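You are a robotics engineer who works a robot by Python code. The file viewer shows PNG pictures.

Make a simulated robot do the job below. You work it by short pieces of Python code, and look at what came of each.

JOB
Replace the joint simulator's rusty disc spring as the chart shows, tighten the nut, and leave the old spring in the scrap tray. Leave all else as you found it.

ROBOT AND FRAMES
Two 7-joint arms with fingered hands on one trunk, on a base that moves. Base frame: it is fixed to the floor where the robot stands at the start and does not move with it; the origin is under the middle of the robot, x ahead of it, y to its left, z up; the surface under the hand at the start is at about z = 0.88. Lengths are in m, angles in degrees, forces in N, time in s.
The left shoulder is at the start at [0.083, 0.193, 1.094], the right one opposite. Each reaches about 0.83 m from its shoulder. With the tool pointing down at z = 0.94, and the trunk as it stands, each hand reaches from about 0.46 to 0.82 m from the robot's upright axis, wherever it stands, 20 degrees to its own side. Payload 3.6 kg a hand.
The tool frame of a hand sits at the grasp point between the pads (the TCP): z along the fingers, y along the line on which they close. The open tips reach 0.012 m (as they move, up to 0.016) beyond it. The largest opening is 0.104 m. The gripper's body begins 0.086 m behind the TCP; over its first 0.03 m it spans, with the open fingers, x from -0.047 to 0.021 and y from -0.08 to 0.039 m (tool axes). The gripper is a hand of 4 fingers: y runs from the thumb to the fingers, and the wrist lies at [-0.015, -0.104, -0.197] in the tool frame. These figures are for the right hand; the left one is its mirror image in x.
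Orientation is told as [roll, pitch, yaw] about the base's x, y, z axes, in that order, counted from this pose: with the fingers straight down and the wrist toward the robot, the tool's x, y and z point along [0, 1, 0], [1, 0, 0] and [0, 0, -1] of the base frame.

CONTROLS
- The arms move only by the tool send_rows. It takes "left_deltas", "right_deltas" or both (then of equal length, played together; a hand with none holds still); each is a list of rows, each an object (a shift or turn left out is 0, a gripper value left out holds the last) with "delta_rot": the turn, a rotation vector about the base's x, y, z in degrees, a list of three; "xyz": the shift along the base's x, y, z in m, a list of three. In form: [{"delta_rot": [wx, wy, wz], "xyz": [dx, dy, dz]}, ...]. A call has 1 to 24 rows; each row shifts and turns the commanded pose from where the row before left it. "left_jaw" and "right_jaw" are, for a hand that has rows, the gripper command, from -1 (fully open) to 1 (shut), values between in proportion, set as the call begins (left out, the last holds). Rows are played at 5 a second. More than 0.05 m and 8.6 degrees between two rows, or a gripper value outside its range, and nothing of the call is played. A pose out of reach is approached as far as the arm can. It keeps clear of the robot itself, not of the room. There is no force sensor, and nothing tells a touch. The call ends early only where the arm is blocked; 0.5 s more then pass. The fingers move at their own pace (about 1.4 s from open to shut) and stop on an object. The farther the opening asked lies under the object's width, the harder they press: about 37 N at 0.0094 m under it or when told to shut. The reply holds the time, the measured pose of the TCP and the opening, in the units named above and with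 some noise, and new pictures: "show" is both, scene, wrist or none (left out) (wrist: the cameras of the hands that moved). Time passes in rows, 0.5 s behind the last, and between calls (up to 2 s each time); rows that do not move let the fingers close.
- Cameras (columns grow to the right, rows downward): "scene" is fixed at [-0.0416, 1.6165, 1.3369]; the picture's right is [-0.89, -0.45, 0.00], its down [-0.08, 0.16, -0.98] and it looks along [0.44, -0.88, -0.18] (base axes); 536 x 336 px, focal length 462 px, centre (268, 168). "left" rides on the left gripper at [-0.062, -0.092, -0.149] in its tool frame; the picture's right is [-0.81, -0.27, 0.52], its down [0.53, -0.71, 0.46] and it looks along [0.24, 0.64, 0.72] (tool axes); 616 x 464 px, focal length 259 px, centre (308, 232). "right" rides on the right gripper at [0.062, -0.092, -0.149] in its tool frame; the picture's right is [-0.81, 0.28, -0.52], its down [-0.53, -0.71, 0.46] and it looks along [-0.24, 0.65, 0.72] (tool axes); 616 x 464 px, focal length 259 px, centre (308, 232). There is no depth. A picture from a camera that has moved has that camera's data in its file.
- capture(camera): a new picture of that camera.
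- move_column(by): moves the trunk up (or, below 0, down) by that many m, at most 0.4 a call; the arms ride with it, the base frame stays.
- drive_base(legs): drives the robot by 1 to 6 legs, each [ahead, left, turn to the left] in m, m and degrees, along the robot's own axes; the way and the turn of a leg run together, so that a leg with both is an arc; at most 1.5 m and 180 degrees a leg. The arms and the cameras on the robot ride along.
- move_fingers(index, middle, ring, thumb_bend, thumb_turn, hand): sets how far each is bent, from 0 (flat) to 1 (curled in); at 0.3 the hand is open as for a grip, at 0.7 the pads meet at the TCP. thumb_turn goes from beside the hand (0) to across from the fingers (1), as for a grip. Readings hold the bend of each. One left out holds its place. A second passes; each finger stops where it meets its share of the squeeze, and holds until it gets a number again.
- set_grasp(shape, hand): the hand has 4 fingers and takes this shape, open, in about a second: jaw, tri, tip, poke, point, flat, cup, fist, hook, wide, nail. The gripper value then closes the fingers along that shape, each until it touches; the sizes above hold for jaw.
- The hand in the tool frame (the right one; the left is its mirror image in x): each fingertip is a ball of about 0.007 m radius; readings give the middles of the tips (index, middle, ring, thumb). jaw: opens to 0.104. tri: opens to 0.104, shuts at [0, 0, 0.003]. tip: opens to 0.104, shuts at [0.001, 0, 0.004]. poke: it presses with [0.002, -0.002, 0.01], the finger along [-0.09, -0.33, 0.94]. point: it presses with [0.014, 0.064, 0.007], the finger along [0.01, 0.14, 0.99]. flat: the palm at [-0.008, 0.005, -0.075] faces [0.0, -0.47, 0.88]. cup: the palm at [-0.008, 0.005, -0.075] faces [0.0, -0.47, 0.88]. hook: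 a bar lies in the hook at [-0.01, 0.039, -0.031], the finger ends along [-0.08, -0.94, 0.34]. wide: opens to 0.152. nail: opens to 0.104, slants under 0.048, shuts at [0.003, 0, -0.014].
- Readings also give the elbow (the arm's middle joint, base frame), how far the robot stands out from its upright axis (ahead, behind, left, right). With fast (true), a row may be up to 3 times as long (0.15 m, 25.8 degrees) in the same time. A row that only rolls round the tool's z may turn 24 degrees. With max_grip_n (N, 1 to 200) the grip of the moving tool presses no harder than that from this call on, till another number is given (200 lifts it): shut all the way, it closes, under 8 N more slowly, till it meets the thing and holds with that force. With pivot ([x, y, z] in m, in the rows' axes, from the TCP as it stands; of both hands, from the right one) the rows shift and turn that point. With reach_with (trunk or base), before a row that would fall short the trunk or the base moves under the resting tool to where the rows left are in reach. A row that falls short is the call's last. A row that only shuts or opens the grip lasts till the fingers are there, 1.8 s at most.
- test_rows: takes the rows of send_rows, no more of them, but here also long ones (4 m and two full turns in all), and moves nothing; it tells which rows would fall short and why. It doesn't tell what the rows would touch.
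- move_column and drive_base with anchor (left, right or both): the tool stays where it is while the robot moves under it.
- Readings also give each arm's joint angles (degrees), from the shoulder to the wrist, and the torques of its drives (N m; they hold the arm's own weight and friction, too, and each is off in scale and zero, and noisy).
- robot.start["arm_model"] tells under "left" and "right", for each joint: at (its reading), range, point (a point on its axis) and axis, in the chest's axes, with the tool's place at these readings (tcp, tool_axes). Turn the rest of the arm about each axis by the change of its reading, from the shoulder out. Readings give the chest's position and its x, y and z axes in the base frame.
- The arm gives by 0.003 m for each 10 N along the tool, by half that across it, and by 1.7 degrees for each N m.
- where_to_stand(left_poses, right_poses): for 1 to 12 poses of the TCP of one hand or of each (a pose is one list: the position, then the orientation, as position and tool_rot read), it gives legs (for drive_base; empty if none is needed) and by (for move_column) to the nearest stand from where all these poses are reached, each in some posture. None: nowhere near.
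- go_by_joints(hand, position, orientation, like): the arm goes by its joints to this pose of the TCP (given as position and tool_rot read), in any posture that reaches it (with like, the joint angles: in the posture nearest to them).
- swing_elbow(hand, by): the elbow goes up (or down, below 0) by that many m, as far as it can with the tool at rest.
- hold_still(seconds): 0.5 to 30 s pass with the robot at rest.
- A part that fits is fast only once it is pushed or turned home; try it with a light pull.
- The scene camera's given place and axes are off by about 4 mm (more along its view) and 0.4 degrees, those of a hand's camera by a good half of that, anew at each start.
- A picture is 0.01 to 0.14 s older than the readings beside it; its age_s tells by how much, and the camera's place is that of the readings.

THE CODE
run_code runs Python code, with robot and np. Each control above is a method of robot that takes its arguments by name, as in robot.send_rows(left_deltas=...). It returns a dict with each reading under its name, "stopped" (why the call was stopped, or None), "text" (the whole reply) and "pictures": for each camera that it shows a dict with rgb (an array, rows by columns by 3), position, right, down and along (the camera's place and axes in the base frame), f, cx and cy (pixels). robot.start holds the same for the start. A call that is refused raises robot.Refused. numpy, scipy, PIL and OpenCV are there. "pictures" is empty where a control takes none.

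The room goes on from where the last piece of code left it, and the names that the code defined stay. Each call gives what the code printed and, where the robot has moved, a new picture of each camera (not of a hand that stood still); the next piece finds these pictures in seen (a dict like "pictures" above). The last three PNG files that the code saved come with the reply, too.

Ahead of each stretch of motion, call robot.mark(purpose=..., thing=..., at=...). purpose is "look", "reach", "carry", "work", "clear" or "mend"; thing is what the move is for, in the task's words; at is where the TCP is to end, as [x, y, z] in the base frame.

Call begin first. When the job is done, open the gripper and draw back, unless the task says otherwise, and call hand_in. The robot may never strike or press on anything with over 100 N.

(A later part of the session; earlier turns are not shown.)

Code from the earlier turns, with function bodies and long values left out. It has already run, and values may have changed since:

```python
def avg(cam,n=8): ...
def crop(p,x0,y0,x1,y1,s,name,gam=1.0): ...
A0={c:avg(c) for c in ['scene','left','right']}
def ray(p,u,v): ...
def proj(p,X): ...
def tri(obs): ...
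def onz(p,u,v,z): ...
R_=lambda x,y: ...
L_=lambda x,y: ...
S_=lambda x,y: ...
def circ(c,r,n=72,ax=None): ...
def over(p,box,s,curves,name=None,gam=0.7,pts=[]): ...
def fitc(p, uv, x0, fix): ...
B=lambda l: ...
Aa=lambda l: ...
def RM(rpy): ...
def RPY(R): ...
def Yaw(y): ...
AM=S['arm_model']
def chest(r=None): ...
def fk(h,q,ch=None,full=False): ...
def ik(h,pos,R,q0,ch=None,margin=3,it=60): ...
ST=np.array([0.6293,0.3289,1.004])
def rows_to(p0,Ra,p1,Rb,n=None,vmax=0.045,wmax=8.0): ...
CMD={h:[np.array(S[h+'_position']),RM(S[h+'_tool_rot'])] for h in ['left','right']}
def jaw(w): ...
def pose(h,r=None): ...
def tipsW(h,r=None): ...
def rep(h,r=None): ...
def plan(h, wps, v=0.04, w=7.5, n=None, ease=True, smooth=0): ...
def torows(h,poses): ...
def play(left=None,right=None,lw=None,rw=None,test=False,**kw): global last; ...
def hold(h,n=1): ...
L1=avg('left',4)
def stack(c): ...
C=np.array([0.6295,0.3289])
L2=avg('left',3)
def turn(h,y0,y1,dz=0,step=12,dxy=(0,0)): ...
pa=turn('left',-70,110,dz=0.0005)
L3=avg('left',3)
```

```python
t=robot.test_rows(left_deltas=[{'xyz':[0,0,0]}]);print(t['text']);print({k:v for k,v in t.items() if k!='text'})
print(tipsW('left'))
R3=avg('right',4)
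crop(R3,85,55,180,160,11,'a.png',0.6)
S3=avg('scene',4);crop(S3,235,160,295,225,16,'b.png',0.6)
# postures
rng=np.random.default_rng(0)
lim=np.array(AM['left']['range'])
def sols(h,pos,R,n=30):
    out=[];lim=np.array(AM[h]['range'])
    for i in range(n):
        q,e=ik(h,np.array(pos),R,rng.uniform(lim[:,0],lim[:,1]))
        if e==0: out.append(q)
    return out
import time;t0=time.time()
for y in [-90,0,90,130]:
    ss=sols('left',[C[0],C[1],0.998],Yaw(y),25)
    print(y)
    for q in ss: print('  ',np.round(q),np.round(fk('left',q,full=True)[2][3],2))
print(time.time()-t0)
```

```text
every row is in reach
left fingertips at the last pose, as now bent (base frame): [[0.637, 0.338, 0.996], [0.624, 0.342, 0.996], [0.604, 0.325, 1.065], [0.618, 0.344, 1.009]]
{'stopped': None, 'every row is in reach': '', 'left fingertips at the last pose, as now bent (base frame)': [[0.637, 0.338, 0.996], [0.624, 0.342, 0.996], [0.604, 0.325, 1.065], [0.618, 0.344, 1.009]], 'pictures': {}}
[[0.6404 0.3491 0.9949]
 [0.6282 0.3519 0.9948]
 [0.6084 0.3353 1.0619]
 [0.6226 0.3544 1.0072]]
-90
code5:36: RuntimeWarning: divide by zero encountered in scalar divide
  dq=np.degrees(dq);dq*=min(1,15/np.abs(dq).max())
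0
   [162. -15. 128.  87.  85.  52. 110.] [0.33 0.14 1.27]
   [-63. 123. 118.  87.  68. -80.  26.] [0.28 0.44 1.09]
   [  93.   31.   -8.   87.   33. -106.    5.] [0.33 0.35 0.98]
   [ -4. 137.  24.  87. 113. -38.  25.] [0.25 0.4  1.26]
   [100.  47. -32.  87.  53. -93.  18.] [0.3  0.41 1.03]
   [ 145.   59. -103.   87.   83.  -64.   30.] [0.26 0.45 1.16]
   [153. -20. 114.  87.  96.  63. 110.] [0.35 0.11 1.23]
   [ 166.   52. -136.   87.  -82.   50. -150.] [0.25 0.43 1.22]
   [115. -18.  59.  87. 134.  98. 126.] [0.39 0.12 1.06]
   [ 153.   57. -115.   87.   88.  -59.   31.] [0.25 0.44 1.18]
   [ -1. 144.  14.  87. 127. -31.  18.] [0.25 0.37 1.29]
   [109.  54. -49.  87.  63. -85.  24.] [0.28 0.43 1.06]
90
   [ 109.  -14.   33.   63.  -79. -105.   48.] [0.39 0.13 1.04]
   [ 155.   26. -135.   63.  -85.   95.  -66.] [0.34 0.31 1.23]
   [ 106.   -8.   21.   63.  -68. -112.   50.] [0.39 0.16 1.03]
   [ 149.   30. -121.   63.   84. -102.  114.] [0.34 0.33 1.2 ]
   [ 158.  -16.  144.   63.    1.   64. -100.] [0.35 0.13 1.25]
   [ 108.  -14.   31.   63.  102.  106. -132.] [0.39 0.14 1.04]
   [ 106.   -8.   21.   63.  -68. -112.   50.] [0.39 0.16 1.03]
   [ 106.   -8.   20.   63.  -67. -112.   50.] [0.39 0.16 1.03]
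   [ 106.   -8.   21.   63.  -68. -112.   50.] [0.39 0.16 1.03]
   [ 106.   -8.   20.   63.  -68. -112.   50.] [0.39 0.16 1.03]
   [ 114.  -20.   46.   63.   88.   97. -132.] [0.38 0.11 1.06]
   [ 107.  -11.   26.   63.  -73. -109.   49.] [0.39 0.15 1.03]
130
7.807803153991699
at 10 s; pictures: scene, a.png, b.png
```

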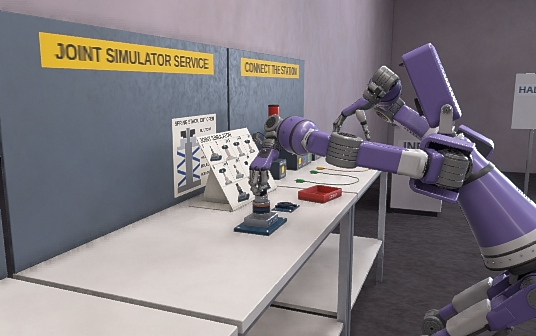

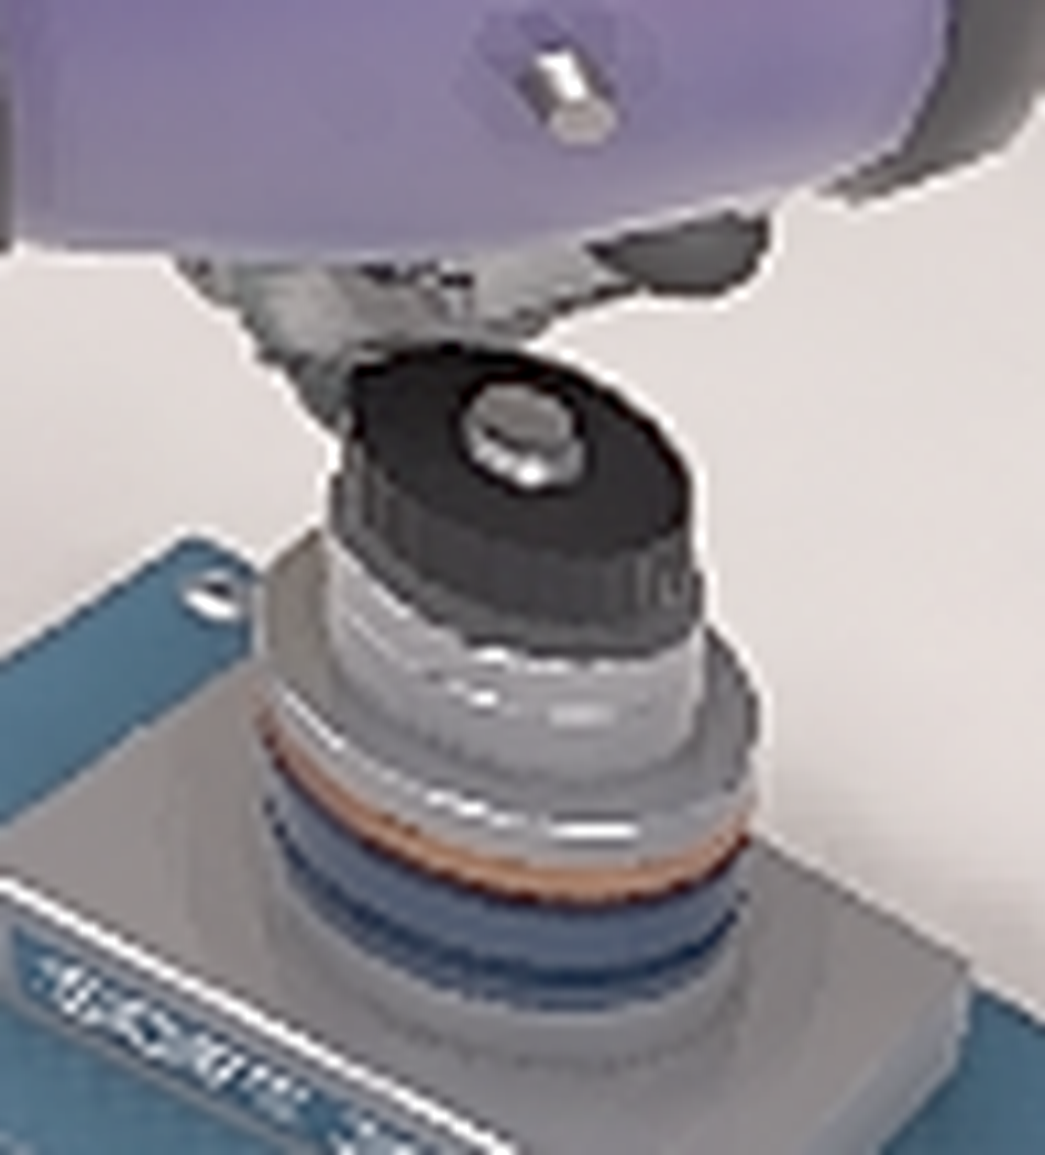

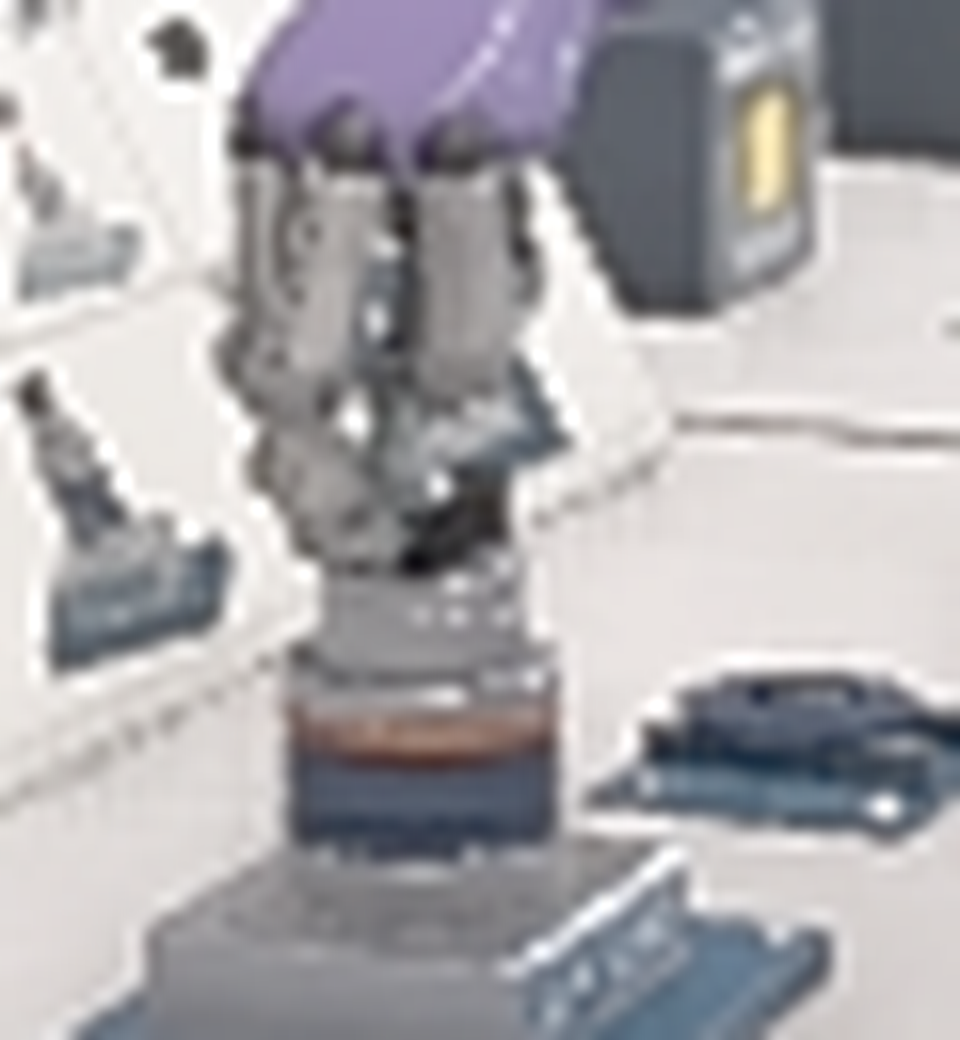

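```python
CMD['left']=[np.array([0.6295,0.3292,0.9995]),Yaw(92)]
def check(**k):
    d={}
    n=max(len(x) for x in k.values())
    for h,x in k.items(): d[h+'_deltas']=torows(h,list(x)+[x[-1]]*(n-len(x)))
    t=robot.test_rows(**d)['text']
    if 'fall short' in t: raise RuntimeError(t)
pa=[(np.array([0.632,0.340,1.003]),Yaw(90)),(np.array([0.633,0.342,1.014]),Yaw(84)),(np.array([0.631,0.338,1.024]),Yaw(78))]
check(left=pa)
robot.mark(purpose='mend',thing='nut',at=[0.631,0.338,1.024])
r=play(left=pa,show='wrist')
print(robot.test_rows(left_deltas=[{'xyz':[0,0,0]}])['text']);print(tipsW('left'))
```

```text
left t 11.5 pos [0.6312 0.3387 1.0226] rot [-0.2, -0.1, 76.9] err mm [ 0.2  0.7 -1.4] deg [ 0.1 -0.2 -1.1] w 0.0001 stop None
   tips [[-3.1, -12.1, -3.9], [7.9, 7.8, 4.2], [23.8, -4.2, -64.9], [12.8, 11.9, -8.4]] bend [0.76, 0.69, 1.0, 0.77, 1.0]
   q [-37.5, 141.8, 80.6, 69.6, 66.4, -106.8, 99.9] tau [16.7, 2.34, 5.93, -1.11, -0.58, -0.19, 0.01]
every row is in reach
left fingertips at the last pose, as now bent (base frame): [[0.631, 0.326, 1.028], [0.624, 0.347, 1.02], [0.605, 0.34, 1.09], [0.62, 0.353, 1.032]]
[[0.6315 0.3262 1.0265]
 [0.6253 0.3481 1.0184]
 [0.6068 0.3399 1.0874]
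 [0.6214 0.3532 1.031 ]]
at 11 s; pictures: scene, left
```

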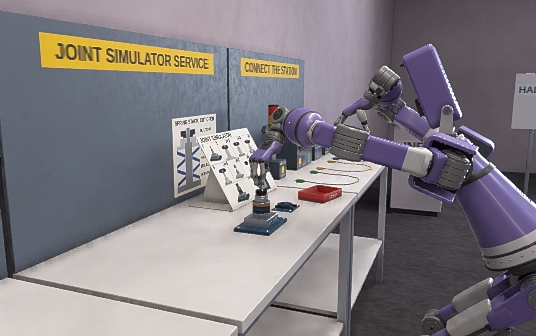

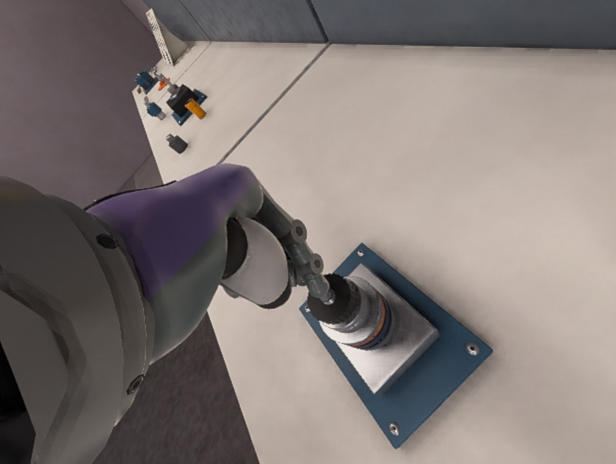

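```python
import re
CMD['left'][1]=Yaw(77)
def firstfail(h,rows):
    t=robot.test_rows(**{h+'_deltas':rows})['text']
    m=re.search(r'fall short: row (\d+)',t)
    return (int(m.group(1)),re.search(r'\(row \d+: ([^;]*)',t).group(1)) if m else (None,'')
def rng_at(off,h='left'):
    p=np.array([C[0],C[1],1.005])-off
    r0=rows_to(CMD[h][0],CMD[h][1],p,Yaw(0),n=1)
    f,why=firstfail(h,r0+[{'delta_rot':[0,0,-10]}]*22)
    lo=-(f-2)*10 if f else -220
    lo2=lo+10
    rows=r0+[{'delta_rot':[0,0,lo2]}]+[{'delta_rot':[0,0,15]}]*22
    f2,why2=firstfail(h,rows)
    hi=lo2+(f2-3)*15 if f2 else lo2+330
    return lo,hi,why[:16],why2[:16]
t0=time.time()
for dz in [0,0.1,0.2]:
  for dx in [0,0.08,0.16]:
    for dy in [-0.1,0,0.1,0.2]:
        try: print(dx,dy,dz,rng_at(np.array([dx,dy,dz])))
        except Exception as e: print(dx,dy,dz,e)
print(time.time()-t0)
```

```text
0 -0.1 0 (-50, 95, 'the arm is stret', 'joint 2 at its e')
0 0 0 (-80, 80, 'joint 2 at its e', 'joint 2, 6 at it')
0 0.1 0 (-90, 55, 'joint 2 at its e', 'joint 2 at its e')
0 0.2 0 (-70, 15, 'joint 2 at its e', 'joint 2 at its e')
0.08 -0.1 0 (-90, 130, 'joint 6 at its e', 'joint 2, 6 at it')
0.08 0 0 (-130, 120, 'joint 2, 6 at it', 'joint 2, 6 at it')
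0.08 0.1 0 (-140, 80, 'joint 2, 6 at it', 'joint 2, 6 at it')
0.08 0.2 0 (-120, 10, 'joint 2 at its e', 'the arm would me')
0.16 -0.1 0 (-160, 180, 'joint 6, 7 at it', '')
0.16 0 0 (-190, 150, 'joint 6, 7 at it', '')
0.16 0.1 0 (-190, 120, 'joint 2, 6 at it', 'joint 2, 6, 7 at')
0.16 0.2 0 (-160, 15, 'joint 2 at its e', 'the arm would me')
0 -0.1 0.1 (-60, 100, 'the arm is stret', 'joint 2 at its e')
0 0 0.1 (-80, 95, 'joint 2 at its e', 'joint 2 at its e')
0 0.1 0.1 (-90, 55, 'joint 2 at its e', 'joint 2 at its e')
0 0.2 0.1 (-80, 20, 'joint 2 at its e', 'joint 2 at its e')
0.08 -0.1 0.1 (-100, 150, 'the arm is stret', 'joint 2, 6 at it')
0.08 0 0.1 (-150, 145, 'joint 2, 6 at it', 'joint 2, 6 at it')
0.08 0.1 0.1 (-140, 95, 'joint 2 at its e', 'joint 2, 6 at it')
0.08 0.2 0.1 (-120, 40, 'joint 2 at its e', 'joint 2 at its e')
0.16 -0.1 0.1 (-180, 160, 'joint 6, 7 at it', '')
0.16 0 0.1 (-210, 130, 'joint 6, 7 at it', '')
0.16 0.1 0.1 (-220, 105, '', 'joint 2, 7 at it')
0.16 0.2 0.1 (-160, 45, 'joint 2 at its e', 'joint 2, 6 at it')
0 -0.1 0.2 (-50, 95, 'joint 1 at its e', 'joint 2 at its e')
0 0 0.2 (-80, 95, 'joint 1, 2 at it', 'joint 1, 2 at it')
0 0.1 0.2 (-90, 55, 'joint 1, 2 at it', 'joint 1, 2 at it')
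0 0.2 0.2 (-80, 20, 'joint 1, 2 at it', 'joint 1, 2 at it')
0.08 -0.1 0.2 (-90, 160, 'joint 1 at its e', 'joint 1, 2, 6 at')
0.08 0 0.2 (-140, 155, 'joint 1, 2 at it', 'joint 2, 6, 7 at')
0.08 0.1 0.2 (-140, 95, 'joint 1, 2 at it', 'joint 1, 2, 6 at')
0.08 0.2 0.2 (-120, 40, 'joint 1, 2 at it', 'joint 1, 2 at it')
0.16 -0.1 0.2 (-180, 160, 'joint 1, 6, 7 at', '')
0.16 0 0.2 (-210, 130, 'joint 1, 6, 7 at', '')
0.16 0.1 0.2 (-220, 105, '', 'joint 6, 7 at it')
0.16 0.2 0.2 (-160, 45, 'joint 1, 2 at it', 'joint 1, 2 at it')
31.73694658279419
at 11 s; pictures: scene
```

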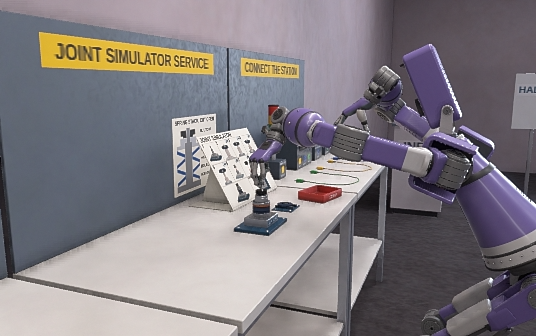

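```python
print('edge',onz(*L_(1400,822),0.878),onz(*L_(940,1115),0.878),onz(*R_(0,900),0.878),onz(*R_(255,998),0.878))
print('edge scene',onz(A0['scene'],245,322,0.878),onz(A0['scene'],357,194,0.878))
print('leg foot',onz(A0['scene'],381,283,0.0))
print('shelf',[onz(A0['left'],400,355,z) for z in (0.2,0.3,0.4)],[onz(A0['scene'],381,240,z) for z in (0.2,0.3,0.4)])
print('wheel', [onz(A0['left'],595,415,z) for z in (0.05,0.15,0.25)],[onz(A0['scene'],420,322,z) for z in (0.05,0.15,0.25)])
print(tri([(A0['left'],595,415),(L1,593,228)]))
TL=lambda x,y:(A0['left'],500+x/8,y/8);TR=lambda x,y:(A0['right'],275+x/8,230+y/8);TS=lambda x,y:(A0['scene'],290+x/10,110+y/10)
print('tray FL',tri([TL(175,318),TR(355,112),TS(85,810)]))
print('tray NL',tri([TL(525,530),TR(162,432),TS(335,858)]))
print('tray NR',tri([TR(672,845),TS(520,788)]), onz(*TS(275,755),0.91))
crop(A0['scene'],330,140,536,336,6,'a.png',0.6)
crop(A0['left'],400,120,616,464,4,'b.png',0.6)
```

```text
edge [0.447  0.1548 0.878 ] [0.4409 0.2713 0.878 ] [0.4318 0.3135 0.878 ] [0.4378 0.255  0.878 ]
edge scene [0.3746 0.8906 0.878 ] [ 0.4784 -0.2533  0.878 ]
leg foot [ 0.601  -1.3726  0.    ]
shelf [array([0.4186, 0.5437, 0.2   ]), array([0.4001, 0.5253, 0.3   ]), array([0.3816, 0.5068, 0.4   ])] [array([ 0.681 , -1.6764,  0.2   ]), array([ 0.6175, -1.3868,  0.3   ]), array([ 0.5539, -1.0971,  0.4   ])]
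wheel [array([0.0875, 0.124 , 0.05  ]), array([0.0976, 0.1413, 0.15  ]), array([0.1078, 0.1585, 0.25  ])] [array([ 0.267 , -0.8516,  0.05  ]), array([ 0.2431, -0.6599,  0.15  ]), array([ 0.2191, -0.4681,  0.25  ])]
(array([0.184 , 0.1231, 0.4168]), [[4.9, -42.0], [54.8, 19.2]])
tray FL (array([ 0.6627, -0.0514,  0.9147]), [[1.3, 0.7], [0.0, -0.7], [-0.2, -0.2]])
tray NL (array([ 0.5517, -0.0323,  0.9122]), [[2.1, 0.9], [-0.3, -0.1], [-0.7, -0.4]])
tray NR (array([ 0.5266, -0.1915,  0.9087]), [[-0.1, 0.6], [-0.3, -0.1]]) [ 0.6362 -0.1983  0.91  ]
at 11 s; pictures: a.png, b.png
```

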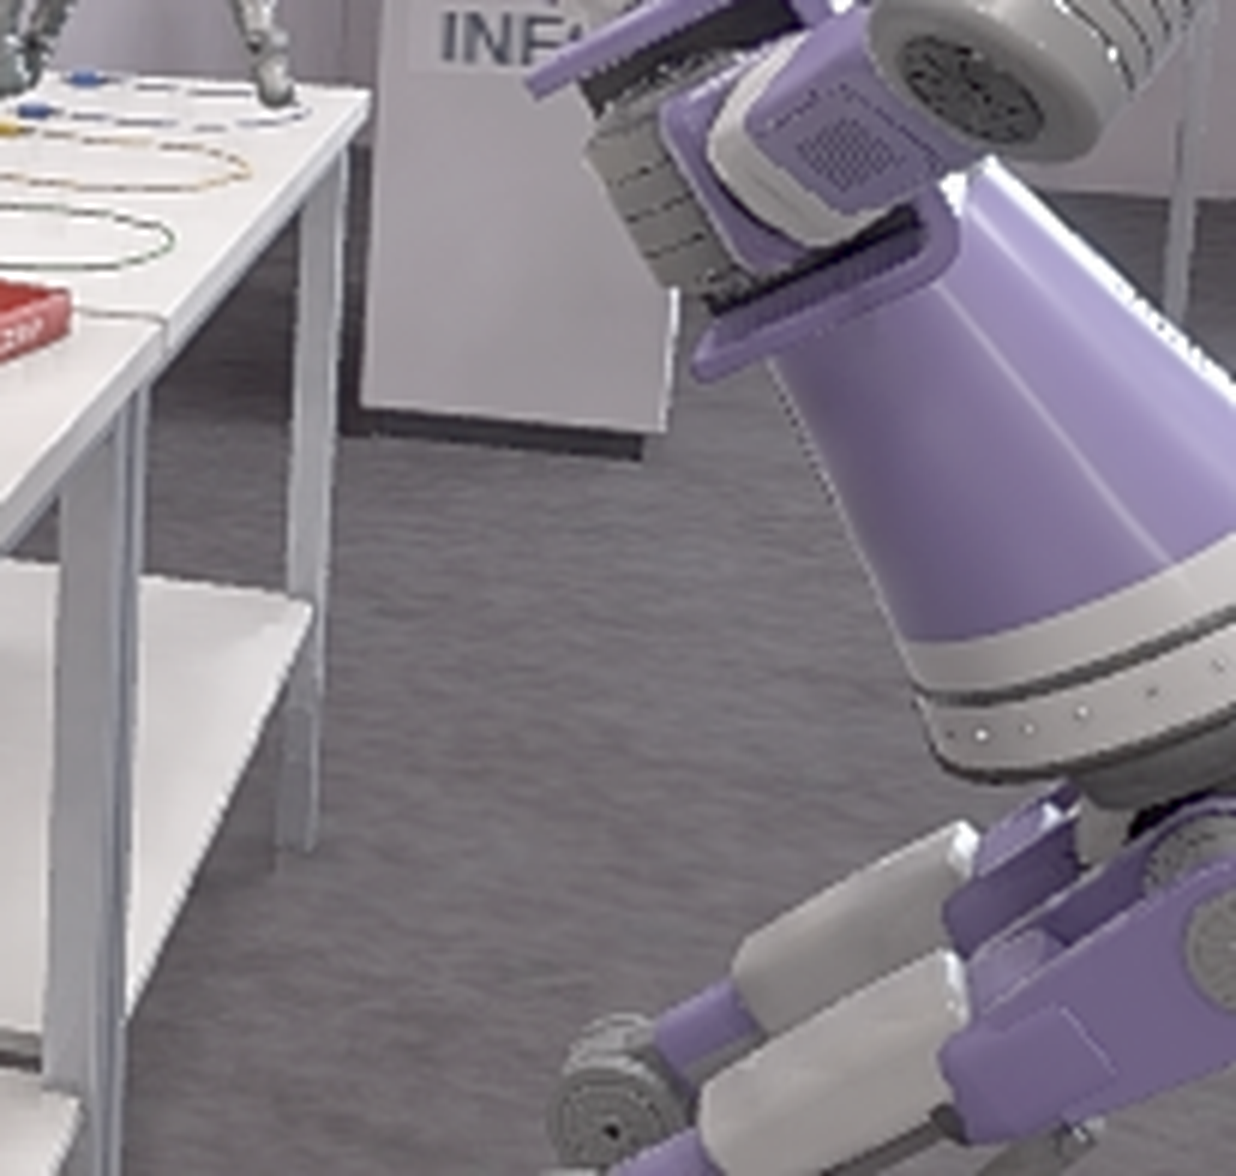

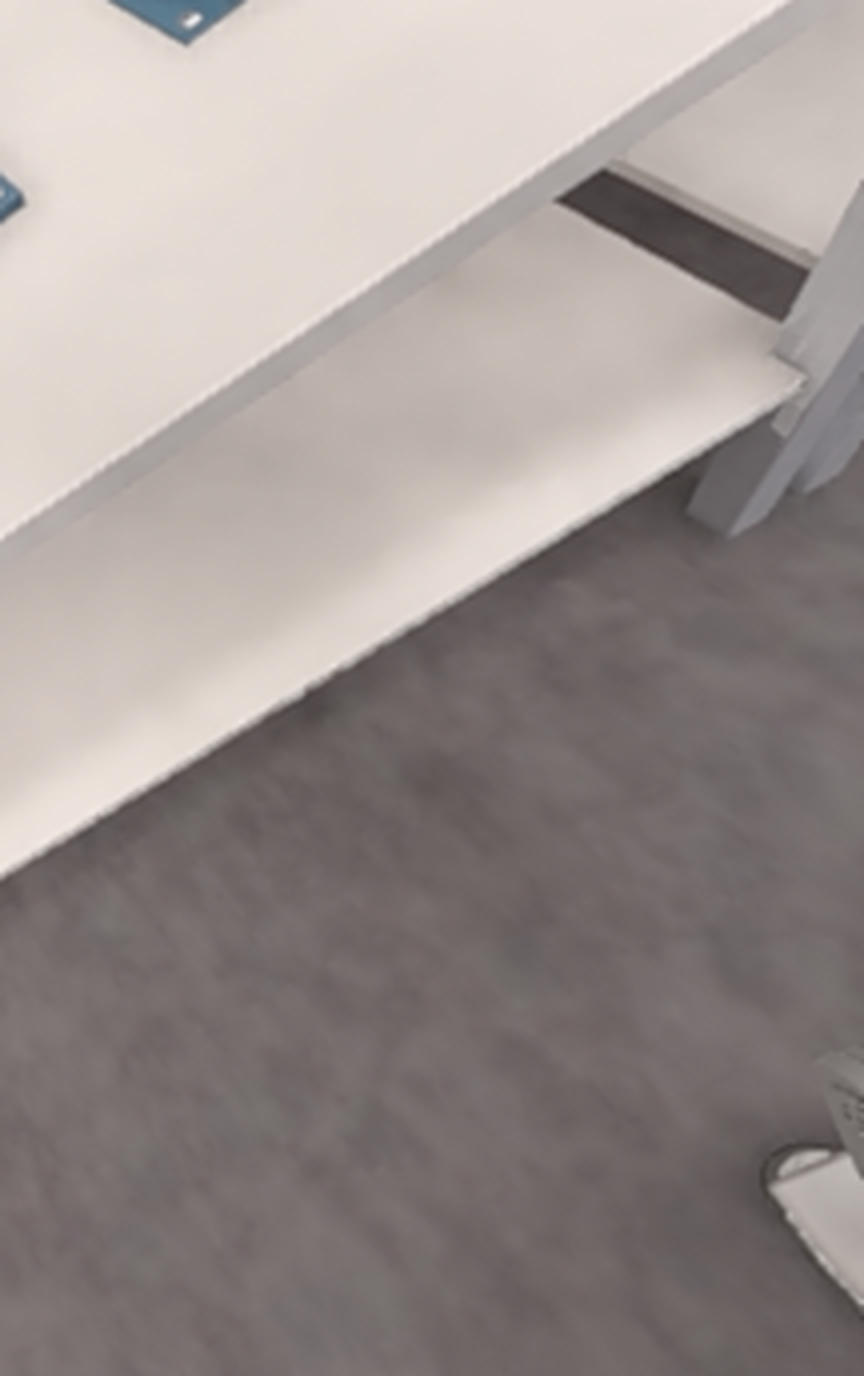

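```python
SP=np.array([0.6535,0.0925,0.894]);TRAY=np.array([0.595,-0.118,0.885])
def tt(left=None,right=None):
    d={}
    n=max(len(x) for x in (left,right) if x is not None)
    for h,x in (('left',left),('right',right)):
        if x is not None:
            x=[(np.array(a,float),b) for a,b in x];d[h+'_deltas']=torows(h,x+[x[-1]]*(n-len(x)))
    t=robot.test_rows(**d)['text']
    return [l[:150] for l in t.split('\n') if 'fingertips' not in l]
for dx,dy in [(0.12,0),(0.12,-0.06),(0.14,-0.1),(0.16,-0.12)]:
    o=np.array([dx,dy,0])
    print('==',dx,dy,rng_at(o))
    for y in [-90,-60,-30]:
        print('  tray',y,tt(left=[(ST-o+[0,0,0.03],Yaw(y)),(TRAY-o+[0,0.02,0.12],Yaw(y)),(TRAY-o+[0,0.02,0.012],Yaw(y))]))
    for y in [75,95]:
        print('  spare',y,tt(left=[(ST-o+[0,0.1,0.1],Yaw(0))],right=[(SP-o+[0,0,0.1],Yaw(y)),(SP-o+[0,0,0.003],Yaw(y))]))
```

```text
== 0.12 0 (-160, 150, 'joint 2, 6 at it', 'joint 2, 6, 7 at')
  tray -90 ['left hand would fall short: row 2, 3 (row 2: the arm would meet the other arm; short by 0.105 m and 0.0 degrees; another posture of the arm reaches th']
  tray -60 ['left hand would fall short: row 2, 3 (row 2: the arm would meet the other arm; short by 0.123 m and 0.0 degrees; another posture of the arm reaches th']
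  tray -30 ['left hand would fall short: row 2, 3 (row 2: the arm would meet the other arm; short by 0.14 m and 0.0 degrees; another posture of the arm reaches the']
  spare 75 ['right hand would fall short: row 1, 2 (row 1: joint 7 at its end (1 is at the shoulder); short by 0.025 m and 9.0 degrees; another posture of the arm ']
  spare 95 ['right hand would fall short: row 1, 2 (row 1: joint 7 at its end (1 is at the shoulder); short by 0.058 m and 27.0 degrees; another posture of the arm']
== 0.12 -0.06 (-140, 155, 'joint 2, 5, 6 at', 'joint 2, 6 at it')
  tray -90 ['left hand would fall short: row 2, 3 (row 2: the arm would meet the other arm; short by 0.049 m and 0.0 degrees; another posture of the arm reaches th']
  tray -60 ['left hand would fall short: row 2, 3 (row 2: the arm would meet the other arm; short by 0.061 m and 0.0 degrees; another posture of the arm reaches th']
  tray -30 ['left hand would fall short: row 2, 3 (row 2: the arm would meet the other arm; short by 0.078 m and 0.0 degrees; another posture of the arm reaches th']
  spare 75 ['right hand would fall short: row 1, 2 (row 1: joint 7 at its end (1 is at the shoulder); short by 0.023 m and 8.0 degrees; another posture of the arm ']
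  spare 95 ['right hand would fall short: row 1, 2 (row 1: joint 7 at its end (1 is at the shoulder); short by 0.061 m and 26.0 degrees; another posture of the arm']
== 0.14 -0.1 (-130, 180, 'joint 5, 6 at it', 'joint 2, 6, 7 at')
  tray -90 ['left hand would fall short: row 2, 3 (row 2: the arm would meet the other arm; short by 0.018 m and 0.0 degrees; another posture of the arm reaches th']
  tray -60 ['left hand would fall short: row 2 (row 2: the arm would meet the other arm; short by 0.004 m and 0.0 degrees; another posture of the arm reaches the l']
  tray -30 ['left hand would fall short: row 2, 3 (row 2: the arm would meet the other arm; short by 0.039 m and 0.0 degrees; another posture of the arm reaches th']
  spare 75 ['right hand would fall short: row 1, 2 (row 1: joint 7 at its end (1 is at the shoulder); short by 0.016 m and 5.0 degrees; another posture of the arm ']
  spare 95 ['right hand would fall short: row 1, 2 (row 1: joint 7 at its end (1 is at the shoulder); short by 0.058 m and 23.0 degrees; another posture of the arm']
== 0.16 -0.12 (-150, 190, 'joint 6, 7 at it', '')
  tray -90 ['every row is in reach']
  tray -60 ['every row is in reach']
  tray -30 ['left hand would fall short: row 2, 3 (row 2: the arm would meet the other arm; short by 0.023 m and 0.0 degrees; another posture of the arm reaches th']
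  spare 75 ['right hand would fall short: row 1, 2 (row 1: joint 7 at its end (1 is at the shoulder); short by 0.009 m and 3.0 degrees; another posture of the arm ']
  spare 95 ['right hand would fall short: row 1, 2 (row 1: joint 7 at its end (1 is at the shoulder); short by 0.054 m and 21.0 degrees; another posture of the arm']
at 11 s; pictures: scene
```

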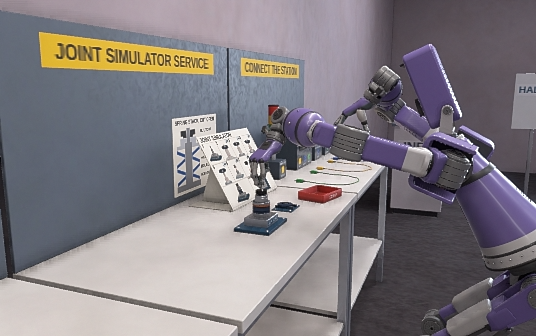

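```python
import warnings;warnings.filterwarnings('ignore')
def marg(h,q):
    lim=np.array(AM[h]['range']);return np.minimum(q-lim[:,0],lim[:,1]-q).min()
for o in [np.array([0.15,-0.10,0]),np.array([0.15,-0.06,0])]:
  for y in [75,90]:
    ss=sols('right',SP-o+[0,0,0.003],Yaw(y),40)
    print(o,y)
    for q in sorted(ss,key=lambda q:-marg('right',q))[:9]: print('  ',np.round(q),np.round(fk('right',q,full=True)[2][3],2),round(marg('right',q)))
# rails
L1c=lambda x,y:(L1,315+x/14,135+y/14)
RA=lambda x,y:(A0['right'],215+x/16,180+y/16)
print('rail left near end top corners',tri([L1c(790,528),RA(372,690)]),tri([L1c(770,488),RA(425,715)]))
print('rail right near end',tri([L1c(728,315),RA(650,845)]),tri([L1c(708,280),RA(702,868)]))
```

```text
[ 0.15 -0.1   0.  ] 75
   [125.   4. -93.  81.  91. -51.   2.] [ 0.4  -0.19  1.1 ] 27
   [108.   1. -70.  81.  72. -70.  -1.] [ 0.39 -0.17  1.02] 24
   [ 96.  -6. -52.  81.  57. -83.  -8.] [ 0.37 -0.14  0.97] 17
   [ 94.  -7. -49.  81.  53. -86. -10.] [ 0.36 -0.13  0.96] 16
   [  90.  -11.  -43.   81. -133.   90.  167.] [ 0.35 -0.11  0.94] 5
   [  91.  -10.  -44.   81. -132.   89.  167.] [ 0.35 -0.12  0.95] 5
   [  92.   -9.  -46.   81. -129.   88.  169.] [ 0.35 -0.12  0.95] 3
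   [ 83. -20. -31.  81.  33. -98. -22.] [ 0.32 -0.07  0.92] 3
   [ 83. -20. -31.  81.  33. -98. -22.] [ 0.32 -0.07  0.92] 3
[ 0.15 -0.1   0.  ] 90
   [126.   2. -94.  73. 108. -53. -25.] [ 0.4  -0.17  1.11] 25
   [114.   1. -76.  73.  91. -65. -22.] [ 0.39 -0.17  1.05] 24
   [ 133.    1. -105.   73.  122.  -46.  -29.] [ 0.39 -0.17  1.14] 24
   [ 138.   -1. -112.   73.  -48.   41.  146.] [ 0.39 -0.16  1.16] 22
   [109.  -1. -68.  73.  83. -71. -22.] [ 0.39 -0.16  1.03] 22
   [ 131.    1. -102.   73.  -62.   48.  152.] [ 0.39 -0.17  1.13] 20
   [ 106.   -2.  -64.   73. -101.   74.  157.] [ 0.38 -0.16  1.01] 15
   [109.  -1. -69.  73. -96.  71. 158.] [ 0.39 -0.16  1.03] 14
   [ 156.  -15. -143.   73.   15.   34.  107.] [ 0.34 -0.1   1.23] 4
[ 0.15 -0.06  0.  ] 75
   [109.   9. -71.  88.  75. -69.  -1.] [ 0.39 -0.21  1.02] 32
   [ 86.  -8. -37.  88.  46. -96. -16.] [ 0.34 -0.13  0.92] 15
   [  82.  -13.  -31.   88. -141.  100.  159.] [ 0.33 -0.11  0.91] 10
   [ 150.    3. -125.   88.  -48.   25.  165.] [ 0.37 -0.18  1.22] 7
   [ 156.   -3. -135.   88.  160.  -20.  -35.] [ 0.35 -0.16  1.25] 4
   [  90.   -3.  -44.   88. -127.   91.  169.] [ 0.35 -0.15  0.94] 3
   [  78.  -20.  -24.   88. -151.  105.  152.] [ 0.31 -0.07  0.91] 3
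   [  78.  -20.  -24.   88. -151.  105.  152.] [ 0.31 -0.07  0.91] 3
   [  78.  -20.  -24.   88.   29. -105.  -28.] [ 0.31 -0.07  0.91] 3
[ 0.15 -0.06  0.  ] 90
   [ 131.    8. -101.   80.  116.  -48.  -27.] [ 0.39 -0.21  1.13] 31
   [105.   5. -63.  80.  80. -76. -23.] [ 0.38 -0.19  1.01] 28
   [ 99.   1. -53.  80.  72. -84. -25.] [ 0.37 -0.17  0.98] 24
   [ 93.  -4. -43.  80.  63. -92. -28.] [ 0.36 -0.15  0.95] 19
   [127.   9. -95.  80. -70.  52. 155.] [ 0.39 -0.21  1.11] 17
   [108.   6. -68.  80. -95.  72. 158.] [ 0.39 -0.2   1.02] 14
   [113.   8. -76.  80. -89.  66. 158.] [ 0.39 -0.21  1.05] 14
   [  83.  -19.  -23.   80.   39. -106.  -40.] [ 0.32 -0.08  0.92] 4
   [ 158.   -9. -144.   80.   17.   32.  102.] [ 0.35 -0.13  1.25] 3
rail left near end top corners (array([0.6124, 0.109 , 0.8939]), [[-0.0, -0.0], [-0.0, 0.0]]) (array([0.6137, 0.1022, 0.8938]), [[0.1, 0.0], [0.1, -0.1]])
rail right near end (array([0.6162, 0.0718, 0.892 ]), [[0.1, 0.0], [0.1, -0.1]]) (array([0.6178, 0.0649, 0.8917]), [[0.3, 0.1], [0.2, -0.1]])
at 11 s; pictures: none, as the robot has not moved
```

```python
def frame(z,y):
    z=np.array(z,float);z/=np.linalg.norm(z);y=np.array(y,float);y=y-z*(y@z);y/=np.linalg.norm(y)
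    return np.stack([np.cross(y,z),y,z],1)
def ho(az,el,rho,sg):
    a=np.array([np.cos(np.radians(el))*np.cos(np.radians(az)),np.cos(np.radians(el))*np.sin(np.radians(az)),np.sin(np.radians(el))])
    up=np.array([0,0,1.])-a*a[2];up/=np.linalg.norm(up);fw=np.cross(a,up)
    yy=lambda t:fw*np.cos(np.radians(t))+up*np.sin(np.radians(t))
    return frame(a,yy(rho)),frame(-a,yy(rho+sg*90))
res=[]
t0=time.time()
for H in [(0.45,0.03,1.12),(0.45,0.10,1.12),(0.45,0.03,1.05)]:
  H=np.array(H)
  for el in [-20,0,20]:
    for rho,sg in [(90,-1),(67,-1),(45,-1),(0,1),(-22,1),(-45,1)]:
        Rr,Rl=ho(90,el,rho,sg)
        qr,er=ik('right',H,Rr,[115,15,-70,90,80,-50,0]);ql,el_=ik('left',H,Rl,[-45,130,90,90,90,-50,0])
        if er==0 and el_==0:
            res.append((min(marg('right',qr),marg('left',ql)),H,el,rho,sg,np.round(qr),np.round(ql)))
for r_ in sorted(res,key=lambda a:-a[0])[:30]: print(*r_)
print(time.time()-t0)
```

```text
19.201468033509883 [0.45 0.1  1.12] 20 45 -1 [ 48.  -1. -27. 119. 104. -17. -16.] [-32. 109.  94. 125. 111. -60. 119.]
17.456210683877742 [0.45 0.03 1.12] 20 45 -1 [ 48.  13. -22. 124. 122. -15. -22.] [-31. 120.  93. 127. 103. -56. 134.]
15.752514634427541 [0.45 0.1  1.12] 0 45 -1 [ 65.  19. -35. 126.  50. -19.  49.] [-41. 100.  92. 128. 121. -39. 110.]
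13.141900583155945 [0.45 0.1  1.12] 20 67 -1 [ 49.  -7. -21. 110. 129. -35. -60.] [-37. 103.  95. 131. 102. -45. 104.]
12.25566738520422 [0.45 0.03 1.12] 0 45 -1 [ 82.  50. -54. 129. 106.  10.  14.] [-37. 112.  88. 132. 102. -33. 133.]
11.401224742373955 [0.45 0.03 1.05] 20 45 -1 [ 39.   7. -18. 117. 134. -29. -41.] [-40. 118.  90. 133.  90. -50. 137.]
10.663713213454571 [0.45 0.1  1.12] 20 90 -1 [ 56.  -8. -19. 100. 139. -51. -86.] [-45.  98.  96. 133. 100. -27.  81.]
10.64382804261092 [0.45 0.03 1.12] 20 67 -1 [ 49.   3. -16. 115. 138. -35. -57.] [-36. 115.  94. 133.  87. -45. 125.]
10.309978365515406 [0.45 0.1  1.12] 0 67 -1 [ 64.  15. -31. 118. 113. -20. -31.] [-47.  96.  92. 134. 111. -22.  97.]
9.569407556473692 [0.45 0.03 1.12] -20 45 -1 [ 86.  49. -43. 131.  68. -21.  55.] [-38. 109.  74. 134. 123.  -5. 110.]
9.30450146839243 [0.45 0.03 1.05] 0 45 -1 [ 51.  31. -28. 125. 115. -15. -15.] [-46. 110.  83. 135.  89. -25. 135.]
8.070977343900175 [0.45 0.1  1.12] -20 45 -1 [ 86.  32. -44. 128.  49. -32.  64.] [-58.  97.  96. 130. 151. -20.  80.]
7.318749881871923 [0.45 0.03 1.12] 20 90 -1 [ 55.   1. -14. 105. 146. -52. -81.] [-44. 111.  95. 137.  70. -30. 114.]
6.5763629655852185 [0.45 0.03 1.12] 0 67 -1 [ 61.  25. -24. 121. 128. -25. -38.] [-44. 109.  89. 137.  69. -21. 141.]
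6.096657177963294 [0.45 0.03 1.05] 0 90 -1 [ 56.  18. -21. 106. 143. -52. -79.] [-43. 111.  61. 138. 130.  21.  44.]
6.000478792302204 [0.45 0.03 1.05] 20 67 -1 [ 43.   2. -15. 107. 144. -46. -68.] [-47. 113.  91. 138.  71. -39. 130.]
5.336745628968487 [0.45 0.03 1.12] -20 67 -1 [ 81.  43. -37. 123. 116. -22. -14.] [-46. 109.  75. 139. 141.  14.  68.]
4.733505724999475 [0.45 0.03 1.05] 20 90 -1 [ 50.   1. -15.  97. 150. -63. -90.] [-60. 109.  96. 139.  50. -25. 121.]
4.0912113394903145 [0.45 0.1  1.12] 0 90 -1 [ 66.  10. -27. 108. 131. -39. -68.] [-62.  95.  98. 135. 135.  -4.  47.]
3.9272045179822257 [0.45 0.03 1.05] -20 45 -1 [ 76.  50. -46. 130.  71. -13.  41.] [-62. 109.  85. 134. 137.  -2.  82.]
3.1055321204886823 [0.45 0.1  1.12] -20 0 1 [101.  28. -47. 133.  47. -69. 117.] [-63. 123.  72. 106.  60.  85.  36.]
3.085494160569901 [0.45 0.1  1.12] -20 -45 1 [117.  24. -51. 121.  74. -87. 152.] [-63. 111.  72. 124.  78.  60.  60.]
3.082738905150279 [0.45 0.03 1.12] 0 -22 1 [ 91.  46. -41. 138.  58. -53. 138.] [-63. 118.  83. 120.  63.  46.  48.]
3.0471621006066627 [0.45 0.03 1.12] -20 -45 1 [117.  39. -49. 125.  84. -82. 146.] [-63. 123.  72. 126.  88.  61.  45.]
3.0420617350564925 [0.45 0.03 1.12] -20 0 1 [ 99.  45. -43. 137.  59. -59. 113.] [-63. 133.  72. 107.  64.  80.  27.]
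3.0363851064055467 [0.45 0.03 1.12] -20 90 -1 [ 79.  34. -31. 113. 133. -41. -52.] [-63. 112.  84. 138. 122.  29.  59.]
3.033130281393994 [0.45 0.03 1.05] 0 -45 1 [ 91.  49. -48. 135.  69. -53. 146.] [-63. 117.  71. 125.  76.  44.  48.]
3.022036219670021 [0.45 0.03 1.12] -20 -22 1 [109.  42. -46. 133.  70. -72. 131.] [-63. 129.  71. 116.  75.  72.  36.]
3.0061687370999337 [0.45 0.03 1.12] 0 -45 1 [105.  48. -48. 132.  79. -58. 149.] [-63. 113.  85. 129.  83.  32.  50.]
3.0 [0.45 0.03 1.12] 0 90 -1 [ 64.  19. -20. 110. 140. -44. -68.] [-63. 108. 100. 139.  18. -15. 163.]
3.0367050170898438
at 11 s; pictures: none, as the robot has not moved
```

```python
o=np.array([0.15,-0.10,0])
print(rng_at(o))
away=(np.array([0.42,-0.25,1.15]),Yaw(0))
ok=True
for y in [-90,-70,-50]:
    t=tt(left=[(ST-o+[0,0,0.03],Yaw(y)),(TRAY-o+[0,0.02,0.12],Yaw(y)),(TRAY-o+[0,0.02,0.012],Yaw(y))],right=[away]);print(y,t)
    if y==-70: ok='in reach' in t[0]
if ok:
    robot.mark(purpose='reach',thing='nut',at=[C[0],C[1],1.0])
    last=robot.drive_base(legs=[[0.15,-0.10,0]],anchor='left');print(last['text'])
```

```text
(-160, 180, 'joint 2, 6, 7 at', '')
-90 ['every row is in reach']
-70 ['every row is in reach']
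-50 ['every row is in reach']
clock: 15.8
left_position: [0.6294, 0.3346, 1.0223]
left_tool_rot: [-0.1, 0.0, 76.9]
left_width: 0.0001
left_shape: tri
left_bend: [0.76, 0.69, 1.0, 0.8, 1.0]
left_fingertips: [[-0.0039, -0.0137, -0.004], [0.0067, 0.0063, 0.0057], [0.0238, -0.0042, -0.0649], [0.0118, 0.011, -0.0068]]
left_joint angles: [-27.0, 108.9, 77.7, 106.0, 66.3, -113.4, 100.4]
left_joint torques: [10.33, 6.59, 6.31, -1.1, -0.59, -0.08, 0.02]
left_elbow: [0.3468, 0.3763, 1.1501]
right_position: [0.5649, -0.0532, 1.1563]
right_tool_rot: [0.0, 0.1, -0.1]
right_width: 0.1038
right_shape: jaw
right_bend: [0.3, 0.3, 0.3, 0.3, 0.97]
right_fingertips: [[0.0062, 0.0573, 0.0027], [-0.0112, 0.0588, 0.0039], [-0.0286, 0.059, 0.0003], [0.0003, -0.0586, 0.0025]]
right_joint angles: [151.0, 12.0, -66.9, 104.0, -94.0, 112.6, -90.6]
right_joint torques: [12.38, 1.16, 6.49, -2.31, -0.51, -0.07, 0.04]
right_elbow: [0.5036, -0.3332, 1.2485]
trunk travel left (down, up): [-0.322, 0.214]
robot x, y, heading: [0.1507, -0.1013, -0.2]
stands out: [0.533, 0.28, 0.547, 0.292]
chest position: [0.2145, -0.1021, 1.1021]
chest axes: [[0.8375, -0.002, -0.5464], [0.0023, 1.0, -0.0003], [0.5464, -0.001, 0.8375]]
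at 16 s; pictures: scene, right, left
```

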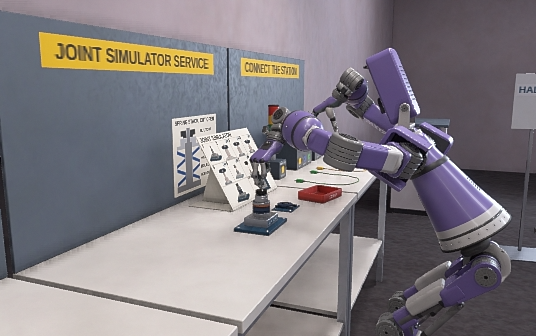

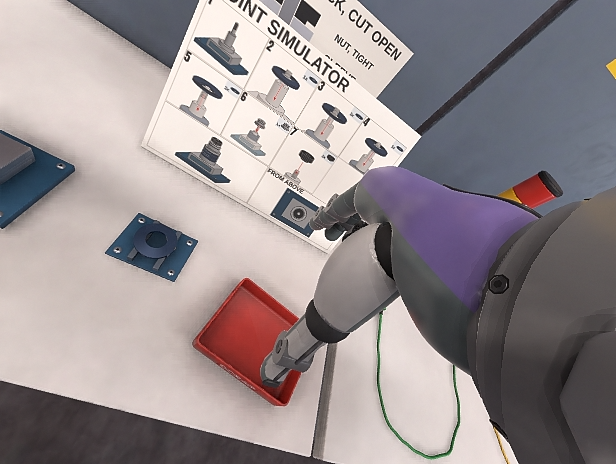

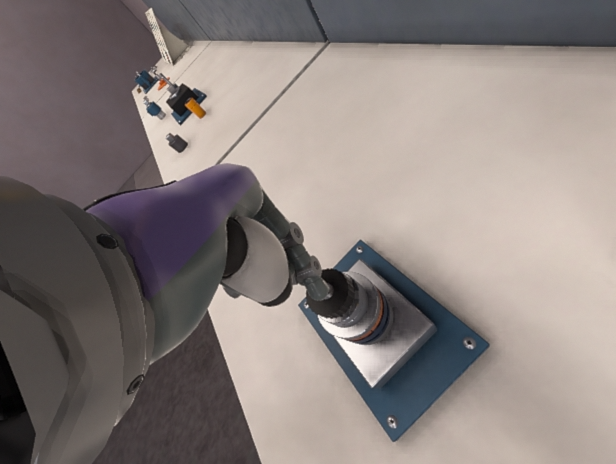

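```python
def sync(h):
    t=robot.test_rows(**{h+'_deltas':[{'xyz':[0,0,0]}]})
    k=[k for k in t if 'fingertips' in k][0]
    d=np.array(t[k])-tipsW(h);p,R=pose(h)
    print(h,'cmd-meas tips mm',np.round(d*1000,1).tolist());return p+d.mean(0),R
pL,RL=sync('left');pR,RR=sync('right')
CMD['left']=[pL,Yaw(77)];CMD['right']=[pR,Yaw(0)]
print(pL,pR)
for lo in [-110,-130,-150]:
    rows=[{'delta_rot':[0,0,(lo-77)/3],'xyz':((np.r_[C,1.0]-pL)/3).tolist()}]*3+[{'delta_rot':[0,0,15]}]*21
    f,why=firstfail('left',rows);print(lo,f and lo+(f-4)*15,why)
```

```text
left cmd-meas tips mm [[-0.1, -0.4, 0.7], [-0.3, 0.7, 1.4], [-1.2, 0.1, 1.8], [0.6, 1.0, 0.9]]
right cmd-meas tips mm [[0.8, -0.9, -0.5], [0.3, -0.5, -0.3], [0.2, -0.1, 0.1], [-0.3, -1.2, 0.1]]
[0.6292 0.335  1.0235] [ 0.5651 -0.0539  1.1562]
-110 175 joint 2, 6, 7 at its end (1 is at the shoulder)
-130 None 
-150 None
at 16 s; pictures: scene
```

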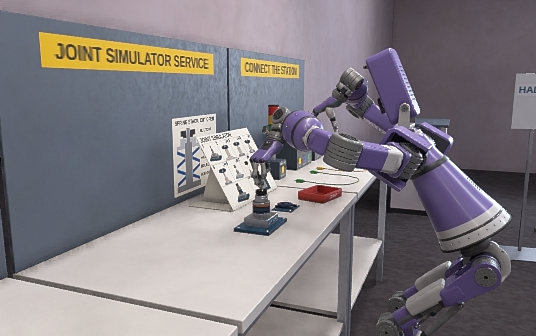

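```python
def spin(h,y0,y1,p1=None,step=18,first=True):
    # pure rolls, with the shift put in the short first and last rows
    p0=CMD[h][0];p1=p0 if p1 is None else np.array(p1,float);sg=np.sign(y1-y0)
    n=int(np.ceil((abs(y1-y0)-16)/step));pm=p1 if first else p0
    out=[(pm,Yaw(y0+8*sg))]+[(pm,Yaw(y0+8*sg+(y1-y0-16*sg)*(i+1)/n)) for i in range(n)]+[(p1,Yaw(y1))]
    return out
pa=spin('left',77,-120,[C[0],C[1],1.0235],step=16);check(left=pa)
r=play(left=pa,lw=0.058,show='wrist')
L4=avg('left',4)
over(L4,(270,235,400,365),9,stack(ST)[:5],'a.png',0.6)
over(L4,(270,235,400,365),9,[],'b.png',0.6)
```

```text
left t 19.4 pos [0.6305 0.3274 1.0226] rot [0.1, -0.1, -120.1] err mm [ 1.  -1.5 -0.9] deg [-0.1 -0.  -0.1] w 0.0575 stop None
   tips [[-9.3, 35.6, 3.4], [8.5, 35.6, 4.1], [24.6, -7.2, -55.1], [-0.1, -37.0, 3.0]] bend [0.47, 0.48, 0.95, 0.48, 1.0]
   q [-20.1, 132.8, 31.7, 43.7, 154.7, -115.1, -130.5] tau [14.66, 8.27, 3.53, -2.92, 0.36, -0.43, 0.08]
at 19 s; pictures: scene, left, a.png, b.png
```

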